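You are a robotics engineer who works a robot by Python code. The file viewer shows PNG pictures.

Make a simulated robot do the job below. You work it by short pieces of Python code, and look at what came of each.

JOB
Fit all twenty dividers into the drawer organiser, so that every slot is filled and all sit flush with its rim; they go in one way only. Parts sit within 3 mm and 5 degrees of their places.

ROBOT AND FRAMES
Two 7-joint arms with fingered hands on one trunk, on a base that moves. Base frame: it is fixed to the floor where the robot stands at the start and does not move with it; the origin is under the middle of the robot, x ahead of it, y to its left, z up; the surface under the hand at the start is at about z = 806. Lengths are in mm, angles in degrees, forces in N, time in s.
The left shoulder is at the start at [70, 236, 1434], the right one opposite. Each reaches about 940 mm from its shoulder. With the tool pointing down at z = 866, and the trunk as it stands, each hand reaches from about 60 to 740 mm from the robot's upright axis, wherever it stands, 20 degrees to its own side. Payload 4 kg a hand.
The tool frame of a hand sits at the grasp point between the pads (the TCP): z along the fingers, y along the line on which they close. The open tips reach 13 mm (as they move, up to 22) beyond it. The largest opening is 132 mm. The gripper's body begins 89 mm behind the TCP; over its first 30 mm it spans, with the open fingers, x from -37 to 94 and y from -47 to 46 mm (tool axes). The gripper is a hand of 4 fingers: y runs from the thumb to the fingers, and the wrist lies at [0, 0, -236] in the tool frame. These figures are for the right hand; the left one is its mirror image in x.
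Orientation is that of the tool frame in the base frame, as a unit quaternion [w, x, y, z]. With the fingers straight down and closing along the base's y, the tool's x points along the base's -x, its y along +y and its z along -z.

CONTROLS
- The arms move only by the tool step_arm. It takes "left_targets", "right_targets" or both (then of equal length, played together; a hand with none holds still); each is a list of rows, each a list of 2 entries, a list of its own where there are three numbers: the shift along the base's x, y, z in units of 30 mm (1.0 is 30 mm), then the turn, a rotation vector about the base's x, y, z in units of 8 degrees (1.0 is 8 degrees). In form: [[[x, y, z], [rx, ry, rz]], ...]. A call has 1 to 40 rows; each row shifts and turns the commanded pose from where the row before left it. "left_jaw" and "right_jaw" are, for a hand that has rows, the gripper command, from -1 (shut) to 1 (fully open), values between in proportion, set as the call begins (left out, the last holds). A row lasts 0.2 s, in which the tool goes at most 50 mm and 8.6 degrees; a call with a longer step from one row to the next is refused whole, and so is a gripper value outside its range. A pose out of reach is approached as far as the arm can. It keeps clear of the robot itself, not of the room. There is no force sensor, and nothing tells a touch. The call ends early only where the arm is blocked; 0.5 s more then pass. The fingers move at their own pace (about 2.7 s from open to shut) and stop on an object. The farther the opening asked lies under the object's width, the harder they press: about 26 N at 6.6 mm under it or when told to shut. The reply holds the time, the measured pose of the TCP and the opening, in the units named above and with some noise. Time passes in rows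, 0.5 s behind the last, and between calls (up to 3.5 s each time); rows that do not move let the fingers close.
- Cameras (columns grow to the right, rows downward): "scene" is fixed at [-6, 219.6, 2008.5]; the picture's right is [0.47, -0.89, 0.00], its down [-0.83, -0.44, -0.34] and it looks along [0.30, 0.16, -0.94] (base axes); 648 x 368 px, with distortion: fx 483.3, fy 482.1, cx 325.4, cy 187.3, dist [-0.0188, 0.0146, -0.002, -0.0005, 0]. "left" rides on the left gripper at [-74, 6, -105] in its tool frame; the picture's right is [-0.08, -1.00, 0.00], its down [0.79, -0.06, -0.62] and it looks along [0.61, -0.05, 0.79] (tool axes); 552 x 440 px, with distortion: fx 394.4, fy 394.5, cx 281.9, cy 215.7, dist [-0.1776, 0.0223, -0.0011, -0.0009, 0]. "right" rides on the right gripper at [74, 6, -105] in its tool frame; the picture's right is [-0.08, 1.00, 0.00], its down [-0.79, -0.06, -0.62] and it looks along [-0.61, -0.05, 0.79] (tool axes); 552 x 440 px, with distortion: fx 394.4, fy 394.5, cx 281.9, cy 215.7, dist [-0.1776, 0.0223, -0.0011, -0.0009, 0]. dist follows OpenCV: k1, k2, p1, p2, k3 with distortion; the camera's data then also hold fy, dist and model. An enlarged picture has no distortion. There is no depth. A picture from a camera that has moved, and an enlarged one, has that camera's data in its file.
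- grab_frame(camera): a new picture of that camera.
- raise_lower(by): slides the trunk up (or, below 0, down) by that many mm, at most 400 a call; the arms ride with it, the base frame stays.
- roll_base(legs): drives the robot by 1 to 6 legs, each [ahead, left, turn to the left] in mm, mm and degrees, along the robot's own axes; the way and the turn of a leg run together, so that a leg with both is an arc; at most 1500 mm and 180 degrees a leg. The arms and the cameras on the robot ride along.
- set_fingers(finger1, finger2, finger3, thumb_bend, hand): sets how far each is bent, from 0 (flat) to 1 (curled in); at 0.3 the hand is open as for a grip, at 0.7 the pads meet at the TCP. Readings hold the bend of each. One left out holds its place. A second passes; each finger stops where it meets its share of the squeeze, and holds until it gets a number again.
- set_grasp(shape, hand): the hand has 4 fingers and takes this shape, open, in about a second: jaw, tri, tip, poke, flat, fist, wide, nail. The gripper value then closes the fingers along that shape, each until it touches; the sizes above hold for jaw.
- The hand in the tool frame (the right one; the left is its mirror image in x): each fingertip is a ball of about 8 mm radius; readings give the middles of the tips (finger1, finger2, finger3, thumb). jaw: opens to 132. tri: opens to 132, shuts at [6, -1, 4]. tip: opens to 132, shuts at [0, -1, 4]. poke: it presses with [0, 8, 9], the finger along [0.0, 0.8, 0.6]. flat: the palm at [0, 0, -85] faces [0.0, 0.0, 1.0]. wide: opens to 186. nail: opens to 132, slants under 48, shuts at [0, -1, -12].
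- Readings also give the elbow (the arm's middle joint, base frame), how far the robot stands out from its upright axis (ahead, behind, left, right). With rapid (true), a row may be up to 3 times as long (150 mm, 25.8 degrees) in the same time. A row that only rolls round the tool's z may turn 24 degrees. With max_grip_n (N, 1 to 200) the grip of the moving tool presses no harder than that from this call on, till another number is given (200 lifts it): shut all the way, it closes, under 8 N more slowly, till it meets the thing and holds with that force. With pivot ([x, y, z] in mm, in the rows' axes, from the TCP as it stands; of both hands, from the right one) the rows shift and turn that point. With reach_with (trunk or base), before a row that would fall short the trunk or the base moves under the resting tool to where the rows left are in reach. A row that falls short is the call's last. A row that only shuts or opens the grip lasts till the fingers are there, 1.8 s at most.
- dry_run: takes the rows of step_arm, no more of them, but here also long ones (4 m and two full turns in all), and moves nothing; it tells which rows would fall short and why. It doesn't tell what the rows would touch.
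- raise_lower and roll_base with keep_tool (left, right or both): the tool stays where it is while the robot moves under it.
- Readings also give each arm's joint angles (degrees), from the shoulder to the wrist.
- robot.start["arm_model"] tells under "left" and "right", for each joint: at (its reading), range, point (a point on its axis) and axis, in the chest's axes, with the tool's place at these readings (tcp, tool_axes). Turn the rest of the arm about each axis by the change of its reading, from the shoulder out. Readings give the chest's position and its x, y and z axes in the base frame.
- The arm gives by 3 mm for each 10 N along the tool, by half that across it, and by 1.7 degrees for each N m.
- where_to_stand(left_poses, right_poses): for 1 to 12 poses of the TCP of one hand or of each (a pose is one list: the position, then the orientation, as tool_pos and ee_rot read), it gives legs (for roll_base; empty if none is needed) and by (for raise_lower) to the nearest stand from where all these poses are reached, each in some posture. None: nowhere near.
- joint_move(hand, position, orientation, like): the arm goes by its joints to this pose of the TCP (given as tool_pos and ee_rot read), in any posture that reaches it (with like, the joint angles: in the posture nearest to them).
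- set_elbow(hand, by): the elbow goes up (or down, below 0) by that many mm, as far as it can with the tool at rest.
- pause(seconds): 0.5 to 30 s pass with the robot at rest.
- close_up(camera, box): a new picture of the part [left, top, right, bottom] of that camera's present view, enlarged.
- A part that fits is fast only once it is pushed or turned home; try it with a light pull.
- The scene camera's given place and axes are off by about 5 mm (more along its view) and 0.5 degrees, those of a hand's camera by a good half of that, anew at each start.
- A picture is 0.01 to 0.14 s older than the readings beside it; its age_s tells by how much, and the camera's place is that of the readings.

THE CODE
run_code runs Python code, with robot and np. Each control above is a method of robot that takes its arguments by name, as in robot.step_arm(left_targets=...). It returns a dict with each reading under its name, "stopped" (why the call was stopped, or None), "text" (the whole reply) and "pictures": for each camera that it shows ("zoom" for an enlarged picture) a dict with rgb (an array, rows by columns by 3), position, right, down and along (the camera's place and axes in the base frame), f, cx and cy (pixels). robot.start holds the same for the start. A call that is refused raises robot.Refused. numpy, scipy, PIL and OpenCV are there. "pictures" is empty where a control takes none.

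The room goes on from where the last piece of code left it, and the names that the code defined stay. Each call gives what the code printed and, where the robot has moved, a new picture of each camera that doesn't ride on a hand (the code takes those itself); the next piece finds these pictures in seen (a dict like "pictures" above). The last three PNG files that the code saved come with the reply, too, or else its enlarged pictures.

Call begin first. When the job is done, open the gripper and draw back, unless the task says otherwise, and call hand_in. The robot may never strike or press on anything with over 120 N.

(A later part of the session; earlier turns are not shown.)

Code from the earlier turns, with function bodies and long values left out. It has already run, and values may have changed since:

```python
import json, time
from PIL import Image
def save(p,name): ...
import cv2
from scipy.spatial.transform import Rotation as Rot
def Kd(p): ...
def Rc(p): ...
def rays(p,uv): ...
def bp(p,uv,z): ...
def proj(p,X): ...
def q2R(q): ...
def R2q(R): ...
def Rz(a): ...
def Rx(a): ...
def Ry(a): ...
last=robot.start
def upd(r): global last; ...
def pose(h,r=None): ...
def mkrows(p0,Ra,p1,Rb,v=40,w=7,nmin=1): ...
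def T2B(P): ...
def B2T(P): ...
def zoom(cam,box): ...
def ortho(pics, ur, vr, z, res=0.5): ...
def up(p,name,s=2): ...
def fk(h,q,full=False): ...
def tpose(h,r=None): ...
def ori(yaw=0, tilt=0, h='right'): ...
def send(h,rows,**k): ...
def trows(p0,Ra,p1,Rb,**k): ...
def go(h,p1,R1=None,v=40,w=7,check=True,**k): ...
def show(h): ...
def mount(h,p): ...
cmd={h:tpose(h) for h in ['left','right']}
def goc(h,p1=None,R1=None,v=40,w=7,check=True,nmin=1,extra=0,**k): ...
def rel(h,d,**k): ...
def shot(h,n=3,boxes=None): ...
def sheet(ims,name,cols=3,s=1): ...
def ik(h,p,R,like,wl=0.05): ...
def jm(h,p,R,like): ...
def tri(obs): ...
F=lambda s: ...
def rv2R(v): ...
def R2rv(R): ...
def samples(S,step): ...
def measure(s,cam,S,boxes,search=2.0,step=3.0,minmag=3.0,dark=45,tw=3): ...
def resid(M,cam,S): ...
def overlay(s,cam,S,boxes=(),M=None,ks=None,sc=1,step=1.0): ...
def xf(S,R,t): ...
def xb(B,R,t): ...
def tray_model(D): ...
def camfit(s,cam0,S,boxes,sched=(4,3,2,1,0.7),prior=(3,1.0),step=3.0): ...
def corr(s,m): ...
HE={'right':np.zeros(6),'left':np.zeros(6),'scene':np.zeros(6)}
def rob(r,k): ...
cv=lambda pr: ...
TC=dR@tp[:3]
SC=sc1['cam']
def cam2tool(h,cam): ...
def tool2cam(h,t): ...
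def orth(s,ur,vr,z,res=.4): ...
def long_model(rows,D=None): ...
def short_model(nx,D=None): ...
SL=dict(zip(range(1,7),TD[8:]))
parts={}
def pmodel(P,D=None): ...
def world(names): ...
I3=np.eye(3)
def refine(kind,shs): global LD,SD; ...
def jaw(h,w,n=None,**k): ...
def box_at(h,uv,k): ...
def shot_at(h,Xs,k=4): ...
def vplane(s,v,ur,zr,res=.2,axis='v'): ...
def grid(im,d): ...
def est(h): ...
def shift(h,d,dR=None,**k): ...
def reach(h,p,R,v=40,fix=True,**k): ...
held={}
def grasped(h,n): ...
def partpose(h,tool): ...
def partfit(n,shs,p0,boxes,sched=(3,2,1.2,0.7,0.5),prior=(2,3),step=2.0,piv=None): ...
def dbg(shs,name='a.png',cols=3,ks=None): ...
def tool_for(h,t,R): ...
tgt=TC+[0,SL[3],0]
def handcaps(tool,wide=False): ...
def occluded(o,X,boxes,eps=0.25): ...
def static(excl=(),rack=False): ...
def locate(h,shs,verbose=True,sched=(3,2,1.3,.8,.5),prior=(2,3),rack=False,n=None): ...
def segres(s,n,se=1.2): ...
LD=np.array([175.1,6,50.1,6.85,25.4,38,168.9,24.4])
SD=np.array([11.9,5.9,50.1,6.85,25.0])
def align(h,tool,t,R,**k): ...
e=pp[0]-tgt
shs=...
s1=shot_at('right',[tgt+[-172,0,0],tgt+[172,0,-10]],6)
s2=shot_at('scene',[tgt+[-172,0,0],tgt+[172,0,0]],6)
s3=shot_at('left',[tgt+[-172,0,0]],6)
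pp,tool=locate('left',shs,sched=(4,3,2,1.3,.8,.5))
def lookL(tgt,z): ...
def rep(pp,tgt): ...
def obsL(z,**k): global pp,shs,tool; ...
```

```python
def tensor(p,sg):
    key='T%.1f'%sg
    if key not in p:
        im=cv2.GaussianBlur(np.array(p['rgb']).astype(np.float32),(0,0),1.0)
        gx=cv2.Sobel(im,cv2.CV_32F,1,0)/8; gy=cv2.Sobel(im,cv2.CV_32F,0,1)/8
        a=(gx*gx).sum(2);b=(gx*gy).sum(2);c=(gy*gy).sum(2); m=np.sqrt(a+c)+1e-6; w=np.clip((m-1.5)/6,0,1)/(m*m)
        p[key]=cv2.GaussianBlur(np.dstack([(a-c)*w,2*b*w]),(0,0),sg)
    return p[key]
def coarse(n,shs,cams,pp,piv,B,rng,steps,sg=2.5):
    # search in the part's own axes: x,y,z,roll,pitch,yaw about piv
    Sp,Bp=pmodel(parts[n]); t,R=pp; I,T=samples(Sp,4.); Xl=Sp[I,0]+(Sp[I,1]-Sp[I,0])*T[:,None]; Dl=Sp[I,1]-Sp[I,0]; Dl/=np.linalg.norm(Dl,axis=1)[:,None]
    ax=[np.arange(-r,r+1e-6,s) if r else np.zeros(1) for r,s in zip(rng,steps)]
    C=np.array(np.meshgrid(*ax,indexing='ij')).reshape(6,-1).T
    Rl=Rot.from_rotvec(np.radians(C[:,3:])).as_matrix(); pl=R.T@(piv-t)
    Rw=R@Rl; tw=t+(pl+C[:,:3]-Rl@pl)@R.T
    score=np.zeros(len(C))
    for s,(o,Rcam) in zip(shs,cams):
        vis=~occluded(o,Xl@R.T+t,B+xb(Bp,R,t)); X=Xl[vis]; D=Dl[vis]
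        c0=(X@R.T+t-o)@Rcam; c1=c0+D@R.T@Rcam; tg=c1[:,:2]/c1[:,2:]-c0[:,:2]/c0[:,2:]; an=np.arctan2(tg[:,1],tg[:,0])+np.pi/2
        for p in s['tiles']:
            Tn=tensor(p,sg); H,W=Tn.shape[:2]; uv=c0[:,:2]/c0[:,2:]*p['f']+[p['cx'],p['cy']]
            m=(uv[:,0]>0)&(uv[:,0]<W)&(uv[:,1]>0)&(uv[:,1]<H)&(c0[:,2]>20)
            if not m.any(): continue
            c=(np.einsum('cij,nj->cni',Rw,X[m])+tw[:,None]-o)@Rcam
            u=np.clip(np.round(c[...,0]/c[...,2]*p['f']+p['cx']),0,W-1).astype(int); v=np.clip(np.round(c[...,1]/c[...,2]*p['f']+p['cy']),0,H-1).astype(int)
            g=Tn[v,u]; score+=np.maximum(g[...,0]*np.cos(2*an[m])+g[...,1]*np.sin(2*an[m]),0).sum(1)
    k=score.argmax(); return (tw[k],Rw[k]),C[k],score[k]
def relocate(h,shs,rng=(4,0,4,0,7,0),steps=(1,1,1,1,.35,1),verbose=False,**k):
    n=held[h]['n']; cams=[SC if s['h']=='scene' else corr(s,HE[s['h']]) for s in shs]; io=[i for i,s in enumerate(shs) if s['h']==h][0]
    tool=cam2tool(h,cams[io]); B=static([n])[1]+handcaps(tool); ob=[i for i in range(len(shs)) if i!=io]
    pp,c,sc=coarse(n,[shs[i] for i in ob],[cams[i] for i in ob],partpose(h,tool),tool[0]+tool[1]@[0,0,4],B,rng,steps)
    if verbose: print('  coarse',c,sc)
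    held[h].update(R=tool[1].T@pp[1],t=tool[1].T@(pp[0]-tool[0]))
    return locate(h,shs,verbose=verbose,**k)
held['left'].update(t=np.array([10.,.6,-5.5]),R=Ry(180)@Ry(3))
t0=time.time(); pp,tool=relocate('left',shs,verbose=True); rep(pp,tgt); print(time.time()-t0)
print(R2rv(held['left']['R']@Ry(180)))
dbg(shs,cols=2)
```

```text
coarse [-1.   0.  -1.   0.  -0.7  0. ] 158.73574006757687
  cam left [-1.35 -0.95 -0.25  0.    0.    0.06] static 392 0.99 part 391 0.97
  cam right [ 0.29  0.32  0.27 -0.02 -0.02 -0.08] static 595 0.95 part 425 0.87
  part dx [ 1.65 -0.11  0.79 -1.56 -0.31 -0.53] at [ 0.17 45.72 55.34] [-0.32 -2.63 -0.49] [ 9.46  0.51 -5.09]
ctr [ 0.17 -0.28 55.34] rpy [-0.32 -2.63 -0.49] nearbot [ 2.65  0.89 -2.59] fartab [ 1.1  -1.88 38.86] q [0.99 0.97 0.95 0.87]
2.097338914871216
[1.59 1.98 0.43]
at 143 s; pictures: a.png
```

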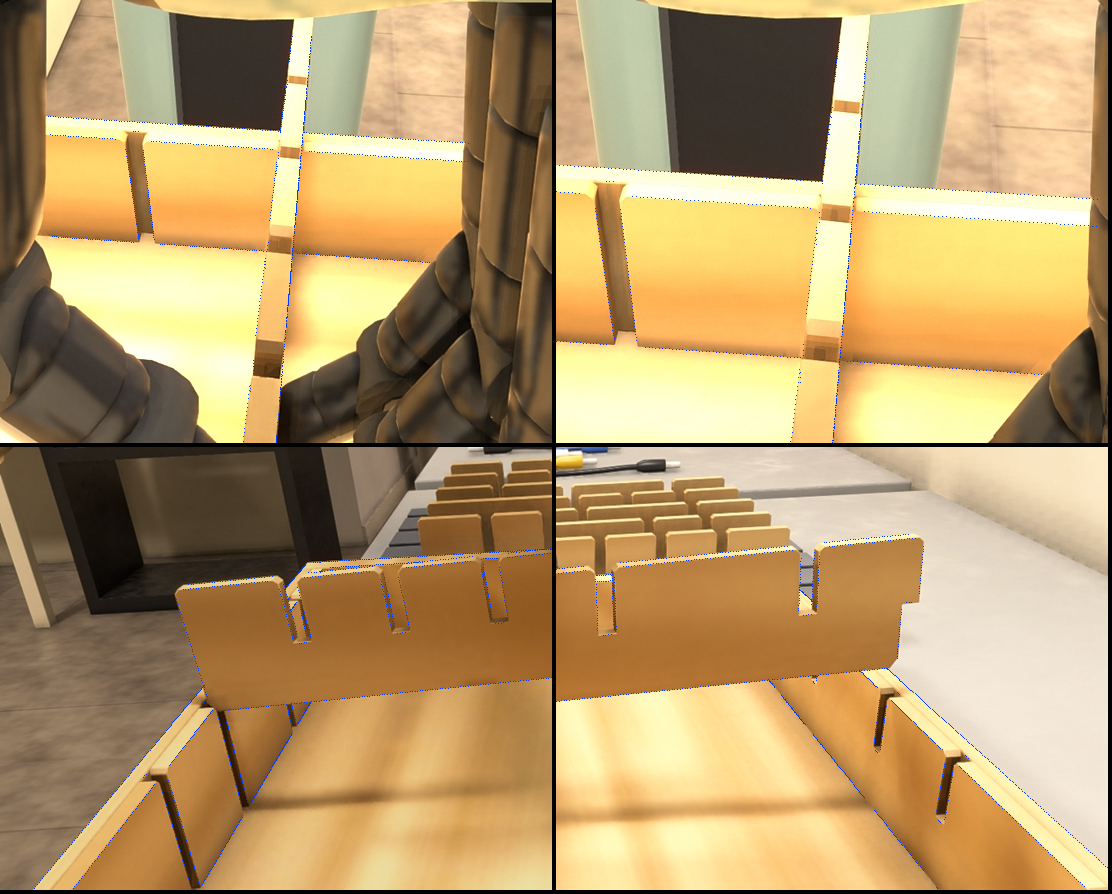

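```python
def lookL(tgt,z):
    sL=shot_at('left',[tgt+[-60,0,z-5],tgt+[-170,0,z/3-15]],[2,3])
    sR=shot_at('right',[tgt+[-140,0,z/2-20],tgt+[140,0,z/2-20]],3)
    sS=shot_at('scene',[tgt+[-130,0,z/2-10]],6)
    return [sL,sR,sS]
def obsL(z,coarse=True,**k):
    global shs,pp,tool
    shs=lookL(tgt,z); pp,tool=(relocate if coarse else locate)('left',shs,verbose=False,**k); return rep(pp,tgt)
align('left',tool,tgt+[0,0,62],I3,w=3)
obsL(62)
for H in (48.5,49,49.3,49.6,50,50.4):
    LD[2]=H; pp,tool=locate('left',shs,verbose=False); print(H,end=' '); rep(pp,tgt)
LD[2]=49.3; pp,tool=locate('left',shs,verbose=True)
sheet(overlay(shs[2],shs[2]['cam'],*locate.dbg,sc=2,step=2),'a.png',1)
```

```text
ctr [ 0.02 -0.67 62.46] rpy [0.38 0.04 0.61] nearbot [-0.   -2.16 12.48] fartab [-0.    1.32 37.94] q [0.91 0.95 0.96 0.87 0.81 0.47]
48.5 ctr [ 0.05 -0.61 62.48] rpy [0.45 0.05 0.63] nearbot [ 0.01 -2.12 12.53] fartab [ 0.02  1.47 37.93] q [0.91 0.95 0.96 0.84 0.81 0.47]
49 ctr [-0.01 -0.21 62.2 ] rpy [-2.57  0.06  0.75] nearbot [-0.02 -4.69 12.34] fartab [-0.04  0.94 37.63] q [1.   0.93 0.95 0.49 0.81 0.72]
49.3 ctr [-0.   -0.18 62.22] rpy [-2.55  0.07  0.76] nearbot [-0.02 -4.68 12.38] fartab [-0.03  1.   37.63] q [1.   0.94 0.96 0.71 0.82 0.67]
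49.6 ctr [ 0.01 -0.14 62.39] rpy [-2.47  0.08  0.78] nearbot [-0.02 -4.63 12.58] fartab [-0.03  1.13 37.78] q [0.99 0.92 0.96 0.9  0.82 0.7 ]
50 ctr [ 0.02 -0.05 62.49] rpy [-2.41  0.09  0.81] nearbot [-0.01 -4.59 12.71] fartab [-0.02  1.34 37.83] q [0.99 0.9  0.97 0.63 0.82 0.69]
50.4 ctr [ 0.02 -0.09 62.45] rpy [-2.43  0.09  0.8 ] nearbot [-0.02 -4.6  12.68] fartab [-0.03  1.27 37.79] q [0.99 0.91 0.97 0.54 0.82 0.65]
  cam left [-0.12  0.09 -0.81 -0.08  0.03  0.06] static 422 1.00 part 401 0.94
  cam right [ 0.51  0.22  0.03  0.02  0.01 -0.07] static 560 0.96 part 426 0.71
  cam scene [ 0.04 -0.17  0.03 -0.01 -0.   -0.  ] static 190 0.82 part 214 0.67
  part dx [ 0.01 -0.01 -0.24 -0.12 -0.02 -0.02] at [-0.   45.82 62.22] [-2.55  0.07  0.76] [10.19  0.55 -4.85]
at 143 s; pictures: scene, a.png
```

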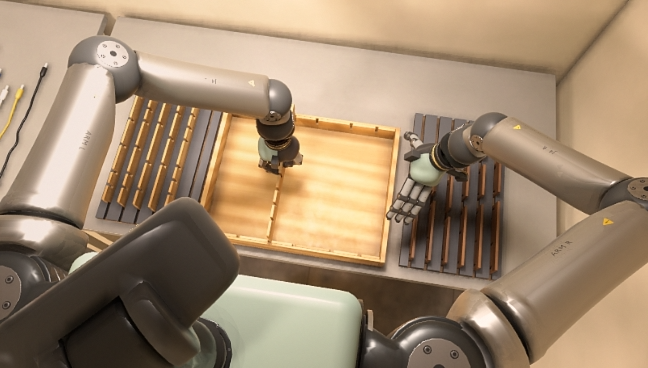

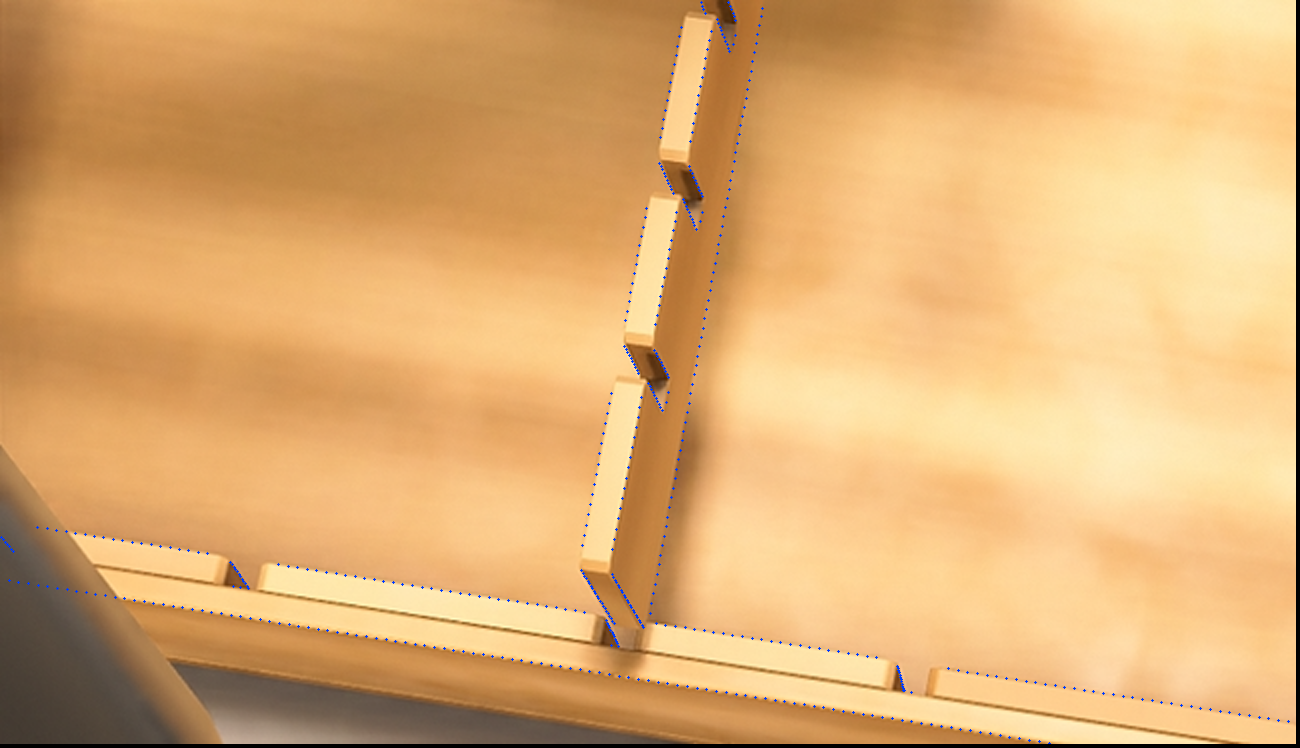

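```python
LD[2]=49.6; SD[2]=49.6
def rep(pp,tgt):
    t,R=pp; nb=t+R@[-172,0,-49.6]-tgt; fb=t+R@[172,0,-24.4]-tgt
    print('ctr',t-tgt,'rpy',Rot.from_matrix(R).as_euler('xyz',degrees=True),'nearbot',nb+[172,0,0],'fartab',fb-[172,0,0],'q',np.round([q[1::2] for q in locate.q],2).ravel())
    return nb,fb
pp,tool=locate('left',shs,verbose=False)
align('left',tool,tgt+[0,0,56],I3,w=3); obsL(56)
align('left',tool,tgt+[0,0,52.5],I3,w=3); obsL(53)
segres(shs[1],'L3')
```

```text
ctr [ 0.25  0.59 56.41] rpy [-0.07  0.07 -0.04] nearbot [0.19 0.66 7.02] fartab [ 0.22  0.44 31.8 ] q [0.99 0.96 0.95 0.85 0.8  0.62]
ctr [ 0.09 -0.01 52.26] rpy [ 0.02  0.09 -0.1 ] nearbot [0.01 0.3  2.92] fartab [ 0.05 -0.3  27.6 ] q [0.91 0.92 0.96 0.88 0.78 0.71]
[172.1    3.     0.   139.43   3.     0.  ] 16 -0.08 0.03 [0.05 1.  ]
[126.57   3.     0.    63.42   3.     0.  ] 29 -0.11 0.1 [0.05 1.  ]
[50.58  3.    0.   25.43  3.    0.  ] 5 -0.17 0.06 [0.05 1.  ]
[-63.42   3.     0.   -88.58   3.     0.  ] 13 -1.23 0.46 [0.05 1.  ]
[-101.42    3.      0.   -126.57    3.      0.  ] 13 -1.23 0.31 [0.05 1.  ]
[-139.43    3.      0.   -172.1     3.      0.  ] 16 -0.1 0.02 [0.05 1.  ]
[136.43   3.    -3.   136.43   3.   -23.9 ] 10 0.14 0.05 [1.  0.1]
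[ 60.42   3.    -3.    60.42   3.   -23.9 ] 10 -0.06 0.01 [1.   0.01]
[-60.42   3.    -3.   -60.42   3.   -23.9 ] 10 0.12 0.01 [ 0.99 -0.13]
[-98.42   3.    -3.   -98.42   3.   -23.9 ] 10 0.11 0.02 [ 0.99 -0.17]
[-136.43    3.     -3.   -136.43    3.    -23.9 ] 10 0.0 0.09 [ 0.98 -0.21]
[172.1   -3.     0.   139.43  -3.     0.  ] 16 0.14 0.03 [0.05 1.  ]
[126.57  -3.     0.    63.42  -3.     0.  ] 32 0.15 0.05 [0.05 1.  ]
[50.58 -3.    0.   25.43 -3.    0.  ] 5 0.1 0.02 [0.05 1.  ]
[-25.43  -3.     0.   -50.58  -3.     0.  ] 8 -0.08 0.04 [0.05 1.  ]
[-63.42  -3.     0.   -88.58  -3.     0.  ] 13 0.16 0.02 [0.05 1.  ]
[-101.42   -3.      0.   -126.57   -3.      0.  ] 13 0.22 0.02 [0.05 1.  ]
[-139.43   -3.      0.   -172.1    -3.      0.  ] 16 0.22 0.02 [0.05 1.  ]
[136.43  -3.    -3.   136.43  -3.   -23.9 ] 10 -0.18 0.09 [0.99 0.1 ]
[129.57  -3.    -3.   129.57  -3.   -23.9 ] 10 -0.04 0.06 [1.   0.09]
[ 60.42  -3.    -3.    60.42  -3.   -23.9 ] 10 0.08 0.03 [1.   0.01]
[ 53.58  -3.    -3.    53.58  -3.   -23.9 ] 10 -0.16 0.11 [1.   0.01]
[-53.58  -3.    -3.   -53.58  -3.   -23.9 ] 10 -0.06 0.16 [ 0.99 -0.12]
[-60.42  -3.    -3.   -60.42  -3.   -23.9 ] 10 -0.13 0.43 [ 0.99 -0.13]
[-91.58  -3.    -3.   -91.58  -3.   -23.9 ] 8 0.3 0.06 [ 0.99 -0.16]
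[-98.42  -3.    -3.   -98.42  -3.   -23.9 ] 10 0.19 0.12 [ 0.99 -0.17]
[-129.57   -3.     -3.   -129.57   -3.    -23.9 ] 10 -0.1 0.25 [ 0.98 -0.21]
[-136.43   -3.     -3.   -136.43   -3.    -23.9 ] 10 0.47 0.14 [ 0.98 -0.22]
[175.1  -3.   -3.  175.1  -3.  -21.9] 9 0.21 0.01 [0.99 0.14]
[168.9  -3.  -26.4 168.9  -3.  -46.6] 10 -0.12 0.05 [0.99 0.14]
[-175.1   -3.    -3.  -175.1   -3.   -46.6] 22 -0.04 0.14 [ 0.97 -0.26]
[ 165.9   -3.   -49.6 -172.1   -3.   -49.6] 128 -0.02 0.04 [0.06 1.  ]
at 145 s; pictures: scene, 564_zoom.png, 565_zoom.png, 567_zoom.png
```

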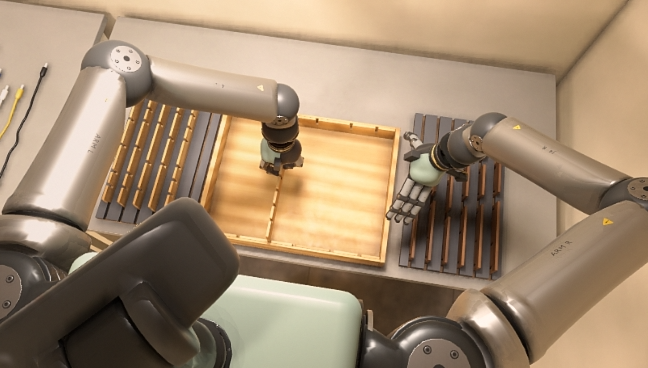

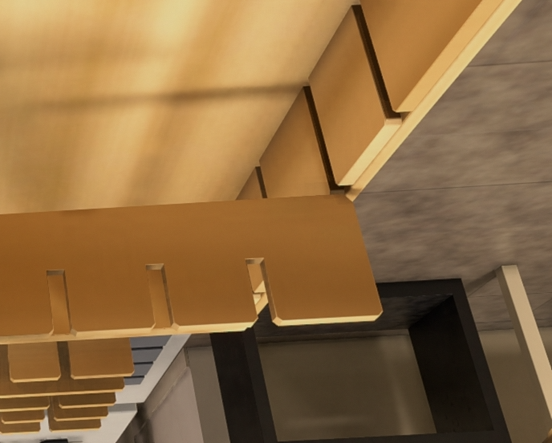

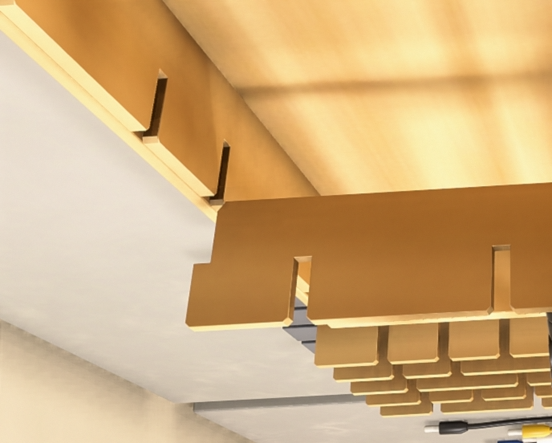

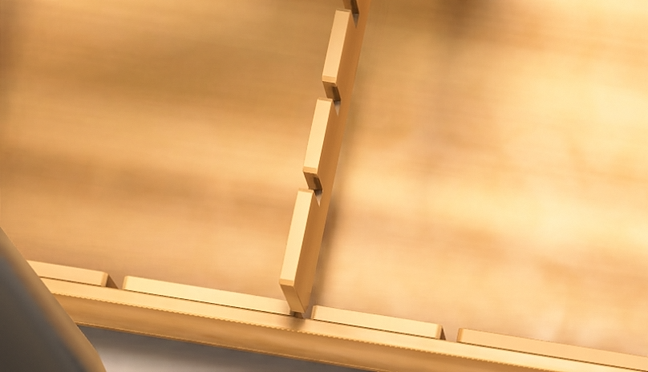

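```python
def tick():
    Image.new('RGB',(8,8)).save('t.png')
shift('left',[0,0,-8],v=3,extra=2); nb,fb=obsL(44)
if nb[2]<-4:
    align('left',tool,tgt+[0,0,28],I3,v=4); nb,fb=obsL(28)
dbg(shs[1:2],cols=2)
```

```text
ctr [-0.04 -0.11 43.83] rpy [0.03 0.17 0.04] nearbot [-0.19 -0.2  -5.26] fartab [-0.11  0.03 18.92] q [0.98 0.92 0.92 0.91 0.77 0.73]
ctr [ 0.12 -0.23 28.75] rpy [-0.03  0.12  0.01] nearbot [  0.02  -0.29 -20.48] fartab [ 0.07 -0.19  3.99] q [0.99 0.97 0.91 0.91 0.81 0.61]
at 148 s; pictures: scene, a.png
```

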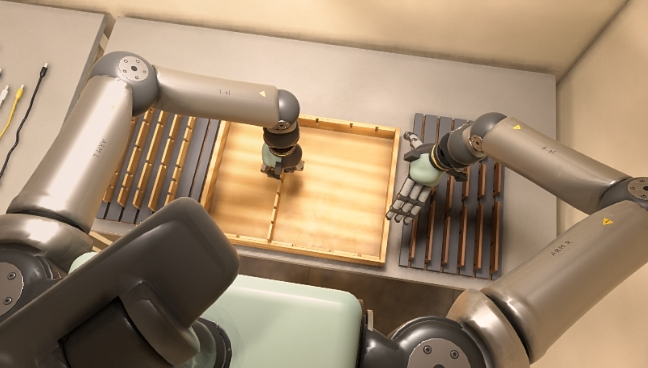

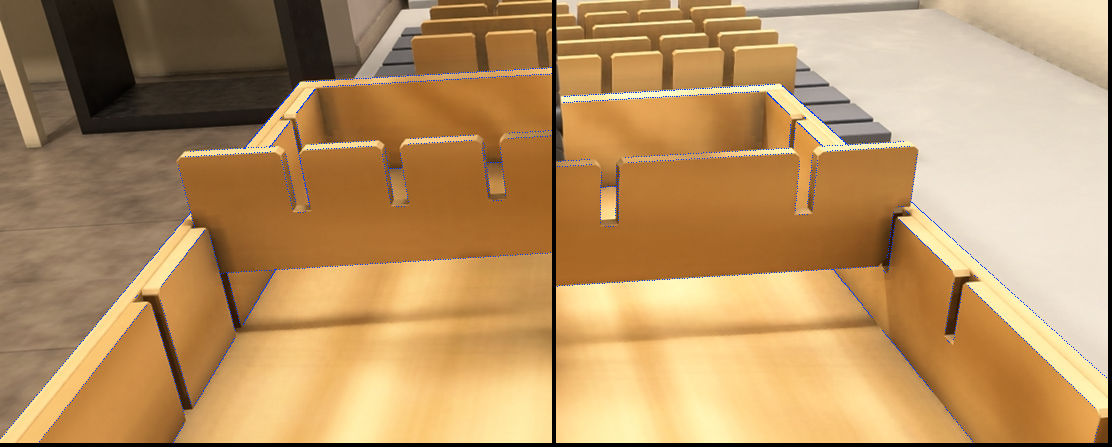

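```python
shift('left',[0,0.15,-11],v=3,extra=2); nb,fb=obsL(18)
if fb[2]<-5:
    align('left',tool,tgt+[0,0,0.3],I3,v=4); nb,fb=obsL(0)
dbg(shs[1:2],cols=2)
```

```text
ctr [-0.22 -0.13 17.11] rpy [-0.02  0.1   0.06] nearbot [ -0.3   -0.33 -32.19] fartab [-0.26  0.04 -7.58] q [1.   0.97 0.89 0.88 0.82 0.64]
ctr [-0.27  0.19  0.25] rpy [0.09 0.04 0.11] nearbot [ -0.3   -0.07 -49.22] fartab [ -0.29   0.57 -24.28] q [0.96 0.92 0.93 0.9  0.82 0.78]
at 150 s; pictures: scene, a.png
```

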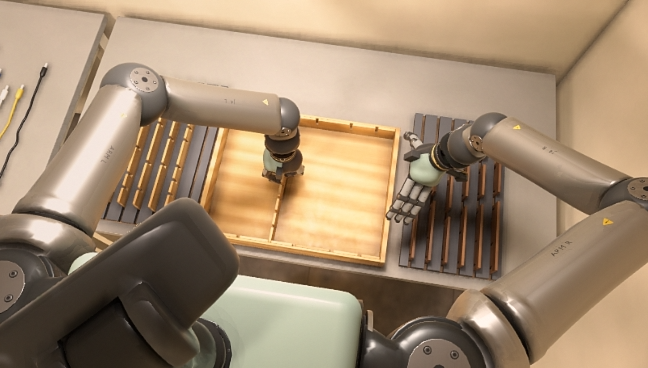

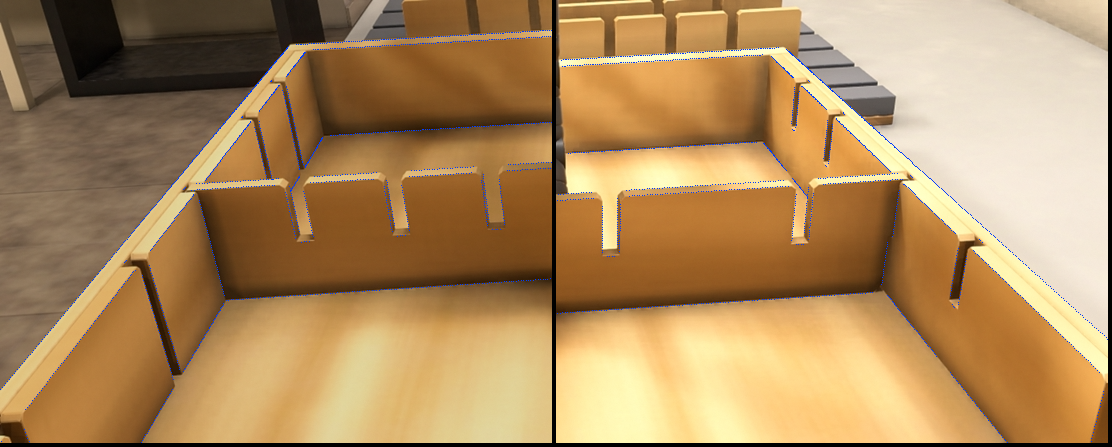

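```python
def release(h,w=16):
    n=held[h]['n']; P=parts[n]; P['t'],P['R']=pp[0].copy(),pp[1].copy(); P['placed']=True
    jaw(h,w,n=4); del held[h]
def checkL(n):
    global shs
    shs=lookL(tgt,0)[1:]; q,_=locate(None,shs,n=n,verbose=False,sched=(2,1.3,.8,.5),prior=(1,1)); parts[n]['t'],parts[n]['R']=q; rep(q,tgt)
shift('left',[0.25,-0.15,-0.8],extra=2); obsL(0,coarse=False)
release('left'); shift('left',[0,0,25],v=10); shift('left',[0,0,60])
checkL('L3')
goc('left',[520,560,960],ori(90,0,'left')); goc('left',[520,663,930],ori(180,0,'left'))
checkL('L3'); dbg(shs,cols=2)
```

```text
ctr [-0.25  0.09  0.25] rpy [0.15 0.04 0.12] nearbot [ -0.29  -0.15 -49.22] fartab [ -0.27   0.52 -24.28] q [0.98 0.91 0.93 0.91 0.83 0.72]
ctr [-0.3   0.35  0.21] rpy [0.04 0.01 0.05] nearbot [ -0.31   0.25 -49.36] fartab [ -0.31   0.51 -24.22] q [0.91 0.9  0.83 0.77]
ctr [-0.31  0.32  0.23] rpy [ 0.06 -0.01  0.01] nearbot [ -0.31   0.35 -49.39] fartab [ -0.31   0.37 -24.14] q [0.87 0.91 0.81 0.81]
at 162 s; pictures: scene, a.png
```

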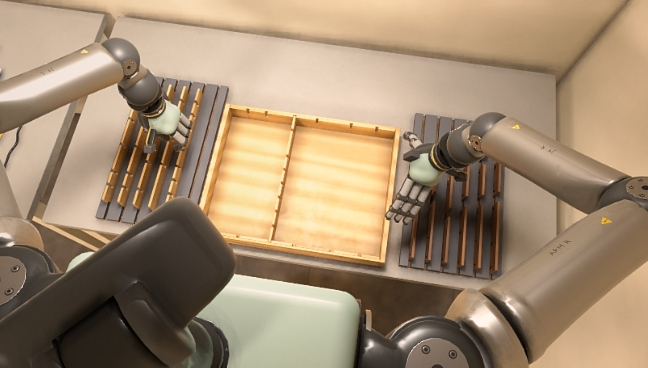

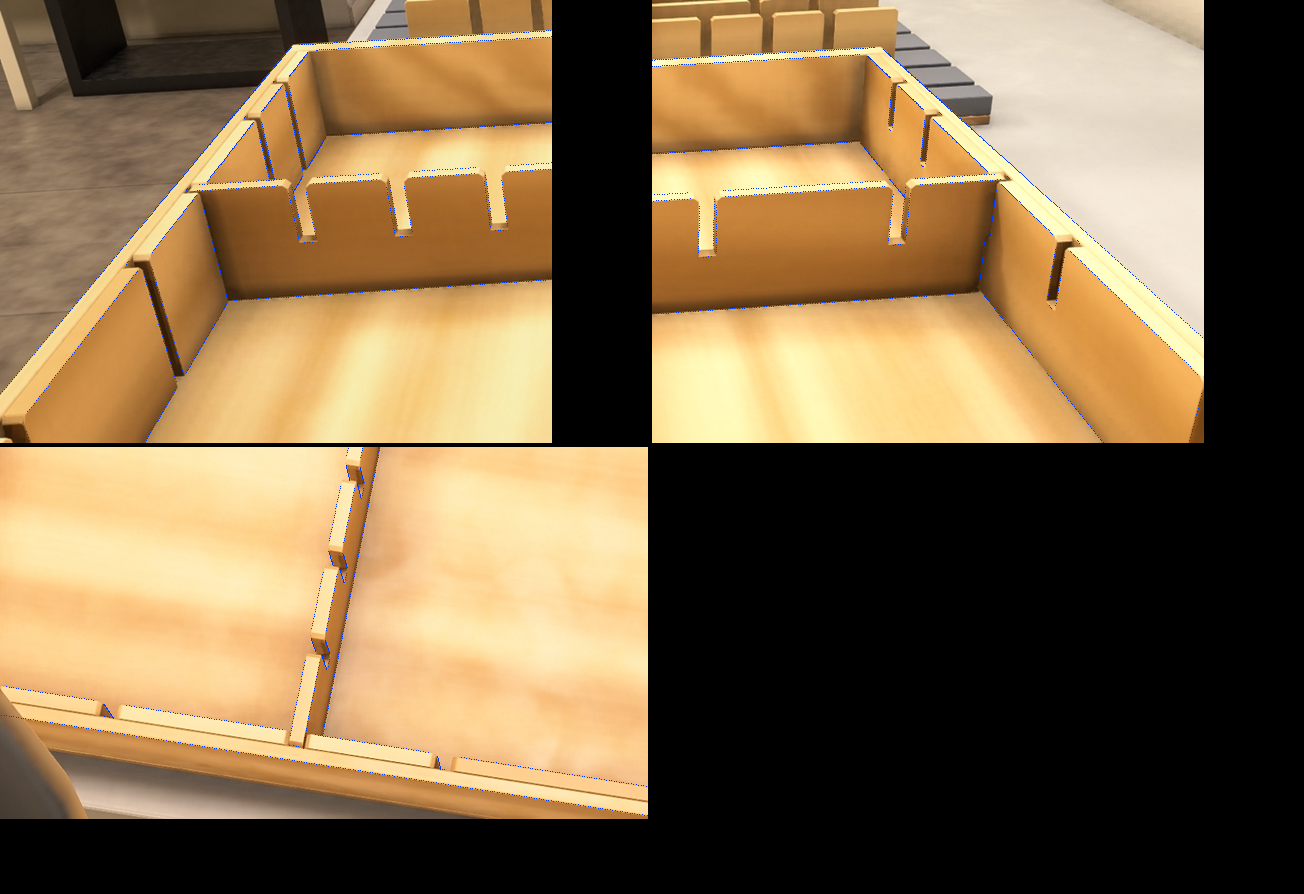

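```python
def pick(h,n,yaw,x0,depth=5,w=14,lift=95):
    P=parts[n]; gp=P['t']+P['R']@[x0,0,0]; R=ori(yaw,0,h)
    if abs(last[h+'_grip_width']-w)>1.5: jaw(h,w)
    e=reach(h,gp+[0,0,24],R); 
    a=[est(h)[0]]; shift(h,[0,0,-6]); a.append(est(h)[0]+[0,0,6]); a=np.mean(a,0)
    d=gp+[0,0,-depth]-(a-[0,0,6]); assert np.abs(d[:2]).max()<3,d
    shift(h,d,v=10,extra=1); e=est(h)[0]-gp
    jaw(h,0,n=5); grasped(h,n); held[h]['t'][1]=0.5
    print('grasp err',e,'width',last[h+'_grip_width'],last[h+'_fingertips'])
    shift(h,[0,0,24],v=8); shift(h,[0,0,lift-24],v=25)
    print('lifted width',last[h+'_grip_width'])
def turn(h,p,y0,y1,v=25):
    p0=cmd[h][0].copy(); n=int(np.ceil(abs(y1-y0)/90)) or 1
    for i in range(1,n+1): goc(h,p0+(np.array(p,float)-p0)*i/n,ori(y0+(y1-y0)*i/n,0,h),v=v,w=6)
pick('left','L5',180,-7)
goc('right',[490,20,960],ori(90,-20)); show('right')
turn('left',[490,450,955],180,0)
tgt=TC+[-0.2,SL[5],0]
reach('left',*tool_for('left',tgt+[0,0,64],I3),v=25,fix=False); show('left')
obsL(64,sched=(4,3,2,1.3,.8,.5)); dbg(shs)
```

```text
grasp err [-0.49 -0.91 -5.39] width 0.0 [[-23.3, 7.0, 4.7], [0.0, 6.4, 5.8], [23.7, 5.9, 6.0], [-0.3, -10.3, 5.0]]
lifted width 0.0
right [486.82  16.67 960.2 ] [  0.65 -20.    90.01] w 184.9 q [89.8, 59.5, -123.3, 93.7, -45.7, 14.7, -55.2] elb [ 264.64 -182.19 1414.9 ]
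left [484.78 238.44 913.5 ] [-0.13 -0.79  0.37] w 0.0 q [78.8, -11.4, -116.6, 63.7, -63.1, -0.5, -101.8] elb [ 390.86  477.05 1356.5 ]
ctr [-0.81 -0.34 63.82] rpy [-1.91 -1.4   0.37] nearbot [ 0.46 -3.11 10.06] fartab [-0.27 -0.03 43.64] q [0.97 0.91 0.93 0.62 0.72 0.5 ]
at 181 s; pictures: scene, a.png
```

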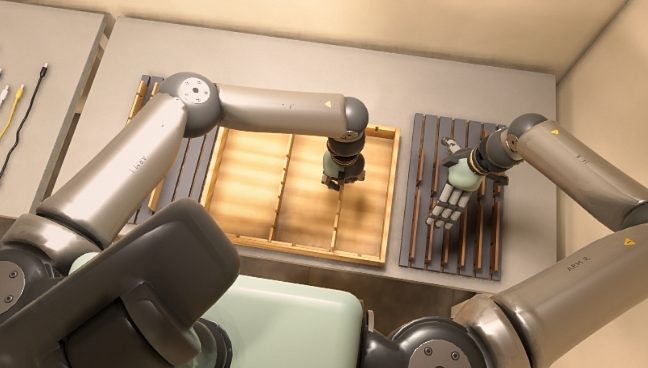

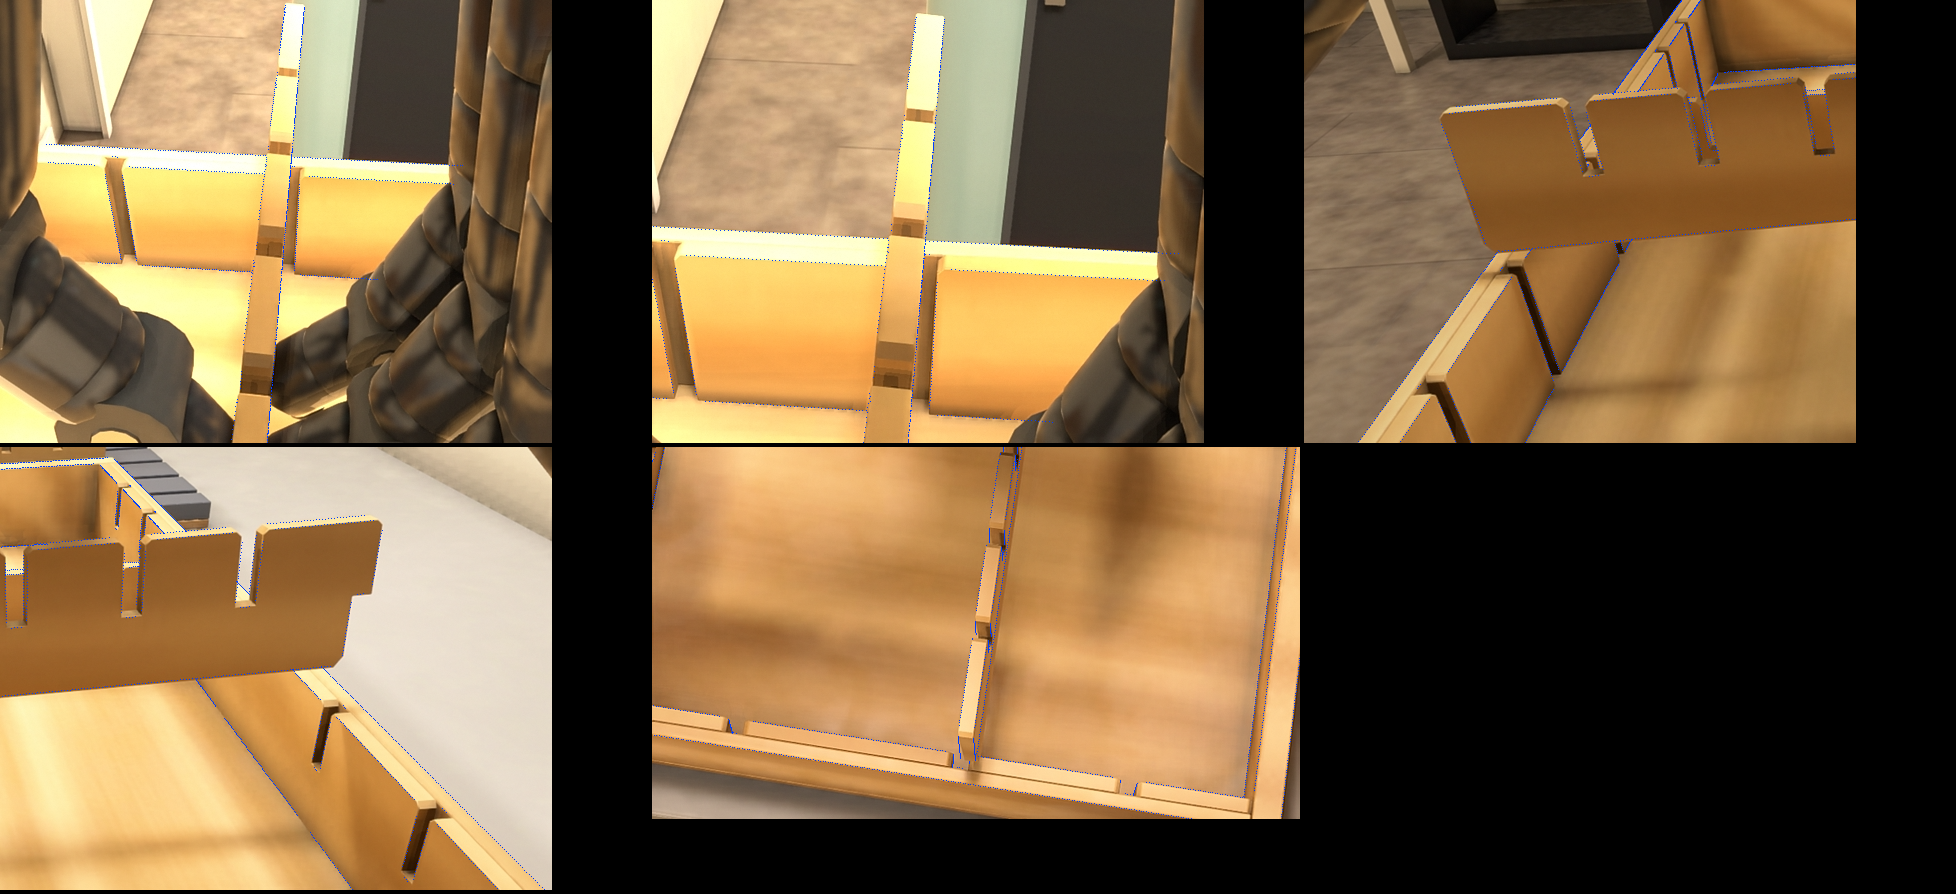

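```python
def multi(h,shs,rolls=(-3,-1.5,0,1.5,3),verbose=False,**k):
    G0=dict(held[h]); best=None
    for r in rolls:
        held[h]=dict(G0,R=G0['R']@Rx(r))
        pp,tool=locate(h,shs,verbose=False,**k); sc=sum(q[0]*q[1]+q[2]*q[3] for q in locate.q)
        if verbose: print(r,round(sc),end=' '); rep(pp,tgt)
        if best is None or sc>best[0]: best=(sc,dict(held[h]))
    held[h]=best[1]
    return locate(h,shs,verbose=False,sched=(.8,.5))
t0=time.time();pp,tool=multi('left',shs[:2],verbose=True,sched=(2,1.3,.8,.5)); print(time.time()-t0)
pp,tool=multi('left',shs,verbose=True,sched=(1.3,.8,.5)); rep(pp,tgt)
segres(shs[1],'L5')
```

```text
-3 1771 ctr [-0.69  0.49 63.7 ] rpy [-5.12 -1.3   0.61] nearbot [ 0.54 -5.76 10.4 ] fartab [-0.16  0.14 43.32] q [0.97 0.89 0.94 0.72]
-1.5 1705 ctr [-0.76  0.04 63.69] rpy [-3.85 -1.35  0.5 ] nearbot [ 0.49 -4.78 10.16] fartab [-0.23 -0.1  43.41] q [0.97 0.93 0.93 0.9 ]
0 1721 ctr [-0.84 -0.4  63.83] rpy [-1.93 -1.4   0.38] nearbot [ 0.44 -3.2  10.07] fartab [-0.29 -0.08 43.65] q [0.95 0.91 0.93 0.61]
1.5 1721 ctr [-0.84 -0.4  63.83] rpy [-1.93 -1.4   0.38] nearbot [ 0.44 -3.2  10.07] fartab [-0.29 -0.08 43.65] q [0.95 0.91 0.93 0.61]
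3 1720 ctr [-0.84 -0.4  63.83] rpy [-1.93 -1.4   0.38] nearbot [ 0.44 -3.2  10.07] fartab [-0.3  -0.07 43.65] q [0.95 0.91 0.93 0.61]
6.8169167041778564
-3 2075 ctr [-0.72  0.44 63.7 ] rpy [-4.94 -1.31  0.59] nearbot [ 0.51 -5.61 10.36] fartab [-0.2   0.12 43.33] q [0.97 0.81 0.93 0.75 0.75 0.43]
-1.5 2028 ctr [-0.72  0.44 63.69] rpy [-4.95 -1.31  0.59] nearbot [ 0.51 -5.62 10.36] fartab [-0.2   0.12 43.32] q [0.97 0.81 0.92 0.75 0.75 0.45]
0 2033 ctr [-0.72  0.43 63.69] rpy [-4.93 -1.31  0.59] nearbot [ 0.51 -5.6  10.35] fartab [-0.2   0.12 43.31] q [0.97 0.8  0.92 0.75 0.76 0.44]
1.5 2114 ctr [-0.79  0.01 63.7 ] rpy [-3.9  -1.36  0.47] nearbot [ 0.47 -4.76 10.13] fartab [-0.25 -0.24 43.46] q [0.97 0.93 0.94 0.89 0.74 0.78]
3 2111 ctr [-0.8   0.01 63.7 ] rpy [-3.88 -1.36  0.47] nearbot [ 0.47 -4.74 10.13] fartab [-0.26 -0.24 43.46] q [0.97 0.92 0.93 0.91 0.74 0.78]
ctr [-0.71 -0.15 63.68] rpy [-3.79 -1.4   0.43] nearbot [ 0.58 -4.7  10.  ] fartab [-0.16 -0.48 43.54] q [0.97 0.9  0.8  0.81 0.74 0.74]
[172.1    3.     0.   139.43   3.     0.  ] 16 -0.03 0.01 [0.09 1.  ]
[126.57   3.     0.   101.42   3.     0.  ] 13 -0.06 0.15 [0.09 1.  ]
[88.58  3.    0.   63.42  3.    0.  ] 13 -0.03 0.04 [0.09 1.  ]
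[-63.42   3.     0.   -88.58   3.     0.  ] 12 0.07 0.18 [0.09 1.  ]
[-101.42    3.      0.   -126.57    3.      0.  ] 13 -0.04 0.07 [0.09 1.  ]
[-139.43    3.      0.   -172.1     3.      0.  ] 16 -0.04 0.01 [0.09 1.  ]
[136.43   3.    -3.   136.43   3.   -23.9 ] 10 -0.59 0.01 [0.99 0.1 ]
[ 98.42   3.    -3.    98.42   3.   -23.9 ] 10 -0.62 0.03 [1.   0.05]
[ 60.42   3.    -3.    60.42   3.   -23.9 ] 10 -0.66 0.03 [1. 0.]
[-60.42   3.    -3.   -60.42   3.   -23.9 ] 10 -0.3 0.11 [ 0.99 -0.17]
[-98.42   3.    -3.   -98.42   3.   -23.9 ] 8 -0.3 0.1 [ 0.97 -0.22]
[-136.43    3.     -3.   -136.43    3.    -23.9 ] 10 -0.29 0.04 [ 0.96 -0.28]
[172.1   -3.     0.   139.43  -3.     0.  ] 16 0.11 0.02 [0.09 1.  ]
[126.57  -3.     0.   101.42  -3.     0.  ] 13 0.11 0.02 [0.09 1.  ]
[88.58 -3.    0.   63.42 -3.    0.  ] 13 0.04 0.04 [0.09 1.  ]
[-63.42  -3.     0.   -88.58  -3.     0.  ] 13 -0.01 0.11 [0.09 1.  ]
[-101.42   -3.      0.   -126.57   -3.      0.  ] 13 0.11 0.02 [0.09 1.  ]
[-139.43   -3.      0.   -172.1    -3.      0.  ] 16 0.13 0.02 [0.09 1.  ]
[136.43  -3.    -3.   136.43  -3.   -23.9 ] 10 -1.05 0.28 [0.99 0.11]
[129.57  -3.    -3.   129.57  -3.   -23.9 ] 10 -0.91 0.01 [1.  0.1]
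[ 98.42  -3.    -3.    98.42  -3.   -23.9 ] 10 -0.97 0.06 [1.   0.06]
[ 91.58  -3.    -3.    91.58  -3.   -23.9 ] 10 -0.77 0.06 [1.   0.05]
[ 60.42  -3.    -3.    60.42  -3.   -23.9 ] 10 -0.58 0.09 [1. 0.]
[ 53.58  -3.    -3.    53.58  -3.   -23.9 ] 10 -0.67 0.05 [ 1.   -0.01]
[-53.58  -3.    -3.   -53.58  -3.   -23.9 ] 9 -0.28 0.06 [ 0.99 -0.16]
[-60.42  -3.    -3.   -60.42  -3.   -23.9 ] 10 -0.32 0.54 [ 0.99 -0.17]
[-91.58  -3.    -3.   -91.58  -3.   -23.9 ] 10 -0.26 0.11 [ 0.98 -0.22]
[-98.42  -3.    -3.   -98.42  -3.   -23.9 ] 10 0.29 0.21 [ 0.97 -0.23]
[-129.57   -3.     -3.   -129.57   -3.    -23.9 ] 10 -0.04 0.31 [ 0.96 -0.27]
[-136.43   -3.     -3.   -136.43   -3.    -23.9 ] 10 0.52 0.45 [ 0.96 -0.28]
[175.1  -3.   -3.  175.1  -3.  -21.9] 9 -0.66 0.01 [0.99 0.16]
[168.9  -3.  -26.4 168.9  -3.  -46.6] 10 -0.91 0.02 [0.99 0.15]
[-175.1   -3.    -3.  -175.1   -3.   -46.6] 22 -0.23 0.06 [ 0.94 -0.33]
[ 165.9   -3.   -49.6 -172.1   -3.   -49.6] 116 -0.02 0.04 [0.09 1.  ]
at 181 s; pictures: none, as the robot has not moved
```

```python
from scipy.spatial import cKDTree
def unamb(s,cam,S,boxes,M,px=4.0):
    # drop samples that have another, near-parallel visible model edge very close
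    if len(M)==0: return M
    o,R=cam; I,T=samples(S,1.0); X=S[I,0]+(S[I,1]-S[I,0])*T[:,None]; c=(X-o)@R
    ok=(c[:,2]>20)&(np.abs(c[:,:2]).max(1)<c[:,2]); I,X,c=I[ok],X[ok],c[ok]; ok=~occluded(o,X,boxes); I,c=I[ok],c[ok]
    n=c[:,:2]/c[:,2:]; J=M[:,0].astype(int); cm=(S[J,0]+(S[J,1]-S[J,0])*M[:,1:2]-o)@R; nm=cm[:,:2]/cm[:,2:]
    f=np.array([t['f'] for t in s['tiles']])[M[:,7].astype(int)]
    d,k=cKDTree(n).query(nm,k=min(12,len(n))); dd=np.abs(((n[k]-nm[:,None])*M[:,None,2:4]).sum(2))*f[:,None]
    bad=((I[k]!=J[:,None])&(d*f[:,None]<px+1.0)&(dd<px)&(dd>0.3)).any(1)
    return M[~bad]
def irls(fun,x,pr,k,it=8):
    # fun(x)->edge residuals (mm); gaussian prior x/pr
    n=len(x)
    for i in range(it):
        r=fun(x)
        if i%3==0:
            J=np.zeros((len(r),n))
            for j in range(n):
                d=np.zeros(n); d[j]=1e-3; J[:,j]=(fun(x+d)-r)/1e-3
        w=1/(1+(r/k)**2)/(0.3**2)
        A=J.T@(J*w[:,None])+np.diag(1/pr**2); x=x-np.linalg.solve(A,J.T@(w*r)+x/pr**2)
    return x,np.sqrt(np.diag(np.linalg.inv(A)))
def prior_cam(s): return SC if s['h']=='scene' else corr(s,HE[s['h']])
def cpr(s): return [.7]*3+[.1]*3 if s['h']!='scene' else [.15]*3+[.01]*3
def cx2cam(c,x): return c[0]+x[:3],rv2R(x[3:6])@c[1]
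def fitcam(s,S,B,sched=(2.5,1.5,.9,.6)):
    c0=prior_cam(s); x=np.zeros(6)
    if s['h']=='scene': sched=(.8,)
    for se in sched:
        M=measure(s,cx2cam(c0,x),S,B,se,step=3,dark=30)
        if len(M)<10: break
        x,_=irls(lambda x:resid(M,cx2cam(c0,x),S),x,np.array(cpr(s)),max(se/4,.15))
    s['cx']=x; s['cam']=cx2cam(c0,x)
def joint(h,n,shs,p0,S,B,sched,prior=(3,4)):
    Sp,Bp=pmodel(parts[n]); c0=[prior_cam(s) for s in shs]
    def unp(x): return [cx2cam(c,x[6+6*i:12+6*i]) for i,c in enumerate(c0)],(p0[0]+x[:3],rv2R(x[3:6])@p0[1])
    x=np.concatenate([np.zeros(6)]+[s['cx'] for s in shs]); pr=np.concatenate([[prior[0]]*3,[prior[1]]*3]+[cpr(s) for s in shs])
    for it,se in enumerate(sched):
        cams,pp=unp(x); Sw=np.concatenate([S,xf(Sp,pp[1],pp[0])]); Bw=B+xb(Bp,pp[1],pp[0])
        Ms=[measure(s,c,Sw,Bw,se,step=2.5,dark=30) for s,c in zip(shs,cams)]
        if it==len(sched)-1: Ms=[unamb(s,c,Sw,Bw,M) for s,c,M in zip(shs,cams,Ms)]
        def f(x):
            cams,pp=unp(x); Sw=np.concatenate([S,xf(Sp,pp[1],pp[0])])
            return np.concatenate([resid(M,c,Sw) for c,M in zip(cams,Ms)])
        x,sd=irls(f,x,pr,max(se/3,.15))
    cams,pp=unp(x); Sw=np.concatenate([S,xf(Sp,pp[1],pp[0])]); q=[]; sc=0
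    for s,c in zip(shs,cams):
        M=measure(s,c,Sw,Bw,1.5,step=2.5,dark=30); r=resid(M,c,Sw); m=M[:,0]>=len(S); g=np.abs(r)<.3
        q.append((int((~m).sum()),float(g[~m].mean()) if (~m).any() else 0,int(m.sum()),float(g[m].mean()) if m.any() else 0))
        sc+=np.exp(-0.5*(r[m]/.2)**2).sum()
    return dict(pp=pp,cams=cams,x=x,q=q,sc=sc,dbg=(Sw,Bw),sd=sd)
def find(h,shs,n=None,wide=True,verbose=False,rng=(4,0,4,0,7,0),steps=(1,1,1,1,.35,1)):
    free=h is None
    if not free: n=held[h]['n']; io=[i for i,s in enumerate(shs) if s['h']==h][0]
    S,B=static([n]); Bp=pmodel(parts[n])[1]
    def cur():
        if free: return None,(parts[n]['t'],parts[n]['R']),[]
        tool=cam2tool(h,shs[io]['cam']); return tool,partpose(h,tool),handcaps(tool)
    for s in shs: s['cam']=prior_cam(s)
    tool,p0,hc=cur(); pb=[(p0[1],p0[0],np.array(lo)-[2,.5,2],np.array(hi)+[2,.5,2]) for lo,hi in Bp]
    for s in shs: fitcam(s,S,B+hc+pb)
    tool,p0,hc=cur(); B=B+hc; starts=[p0]
    if wide:
        ob=[s for s in shs if s['h']!=h and s['h']!='scene'] or shs; oc=[s['cam'] for s in ob]; piv=p0[0] if free else tool[0]+tool[1]@[0,0,4]
        p1,c1,_=coarse(n,ob,oc,p0,piv,B,rng,steps)
        p2,c2,_=coarse(n,ob,oc,p1,p1[0],B,(.5,0,2,8,steps[4],0),(.5,1,.4,.67,steps[4]/2,1),sg=1.5)
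        if verbose: print('  coarse',c1,c2)
        starts=[p2,p1]
    res=[joint(h,n,shs,p,S,B,(2.5,1.5,.9,.5) if wide else (1.8,1,.5)) for p in starts]
    if verbose: print('  scores',[round(r['sc']) for r in res])
    b=max(res,key=lambda r:r['sc']); pp=b['pp']
    for s,c in zip(shs,b['cams']): s['cam']=c
    if not free:
        tool=cam2tool(h,shs[io]['cam']); held[h].update(R=tool[1].T@pp[1],t=tool[1].T@(pp[0]-tool[0]))
    locate.dbg=b['dbg']; locate.q=b['q']; locate.x=b['x']; locate.sd=b['sd']
    return pp,tool
grasp0=dict(held['left'])
for r in (0,4,-3):
    held['left']=dict(grasp0,R=grasp0['R']@Rx(r)@Ry(1)); t0=time.time()
    pp,tool=find('left',shs,verbose=True); rep(pp,tgt); print(time.time()-t0)
print(R2rv(held['left']['R']@Ry(180)),held['left']['t'],locate.sd[:6])
```

```text
coarse [ 0.    0.    0.    0.   -1.05  0.  ] [ 0.    0.   -0.    0.71  0.    0.  ]
  scores [678, 678]
ctr [-0.81 -0.04 63.71] rpy [-3.86 -1.36  0.44] nearbot [ 0.45 -4.7  10.14] fartab [-0.27 -0.36 43.46] q [0.97 0.91 0.94 0.88 0.78 0.8 ]
6.165992021560669
  coarse [ 0.    0.   -1.    0.   -1.05  0.  ] [ 0.    0.    0.8  -3.31  0.    0.  ]
  scores [678, 676]
ctr [-0.81 -0.04 63.71] rpy [-3.86 -1.36  0.44] nearbot [ 0.45 -4.7  10.14] fartab [-0.27 -0.36 43.46] q [0.97 0.91 0.94 0.88 0.78 0.8 ]
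5.984681606292725
  coarse [ 0.    0.    0.    0.   -1.05  0.  ] [ 0.    0.   -0.    3.39  0.    0.  ]
  scores [678, 678]
ctr [-0.81 -0.04 63.71] rpy [-3.86 -1.36  0.44] nearbot [ 0.45 -4.7  10.14] fartab [-0.27 -0.36 43.46] q [0.97 0.91 0.94 0.88 0.78 0.8 ]
6.031938791275024
[ 3.77 -0.68  0.08] [-6.2  -0.38 -6.09] [0.06 0.07 0.05 0.07 0.02 0.03]
at 181 s; pictures: none, as the robot has not moved
```

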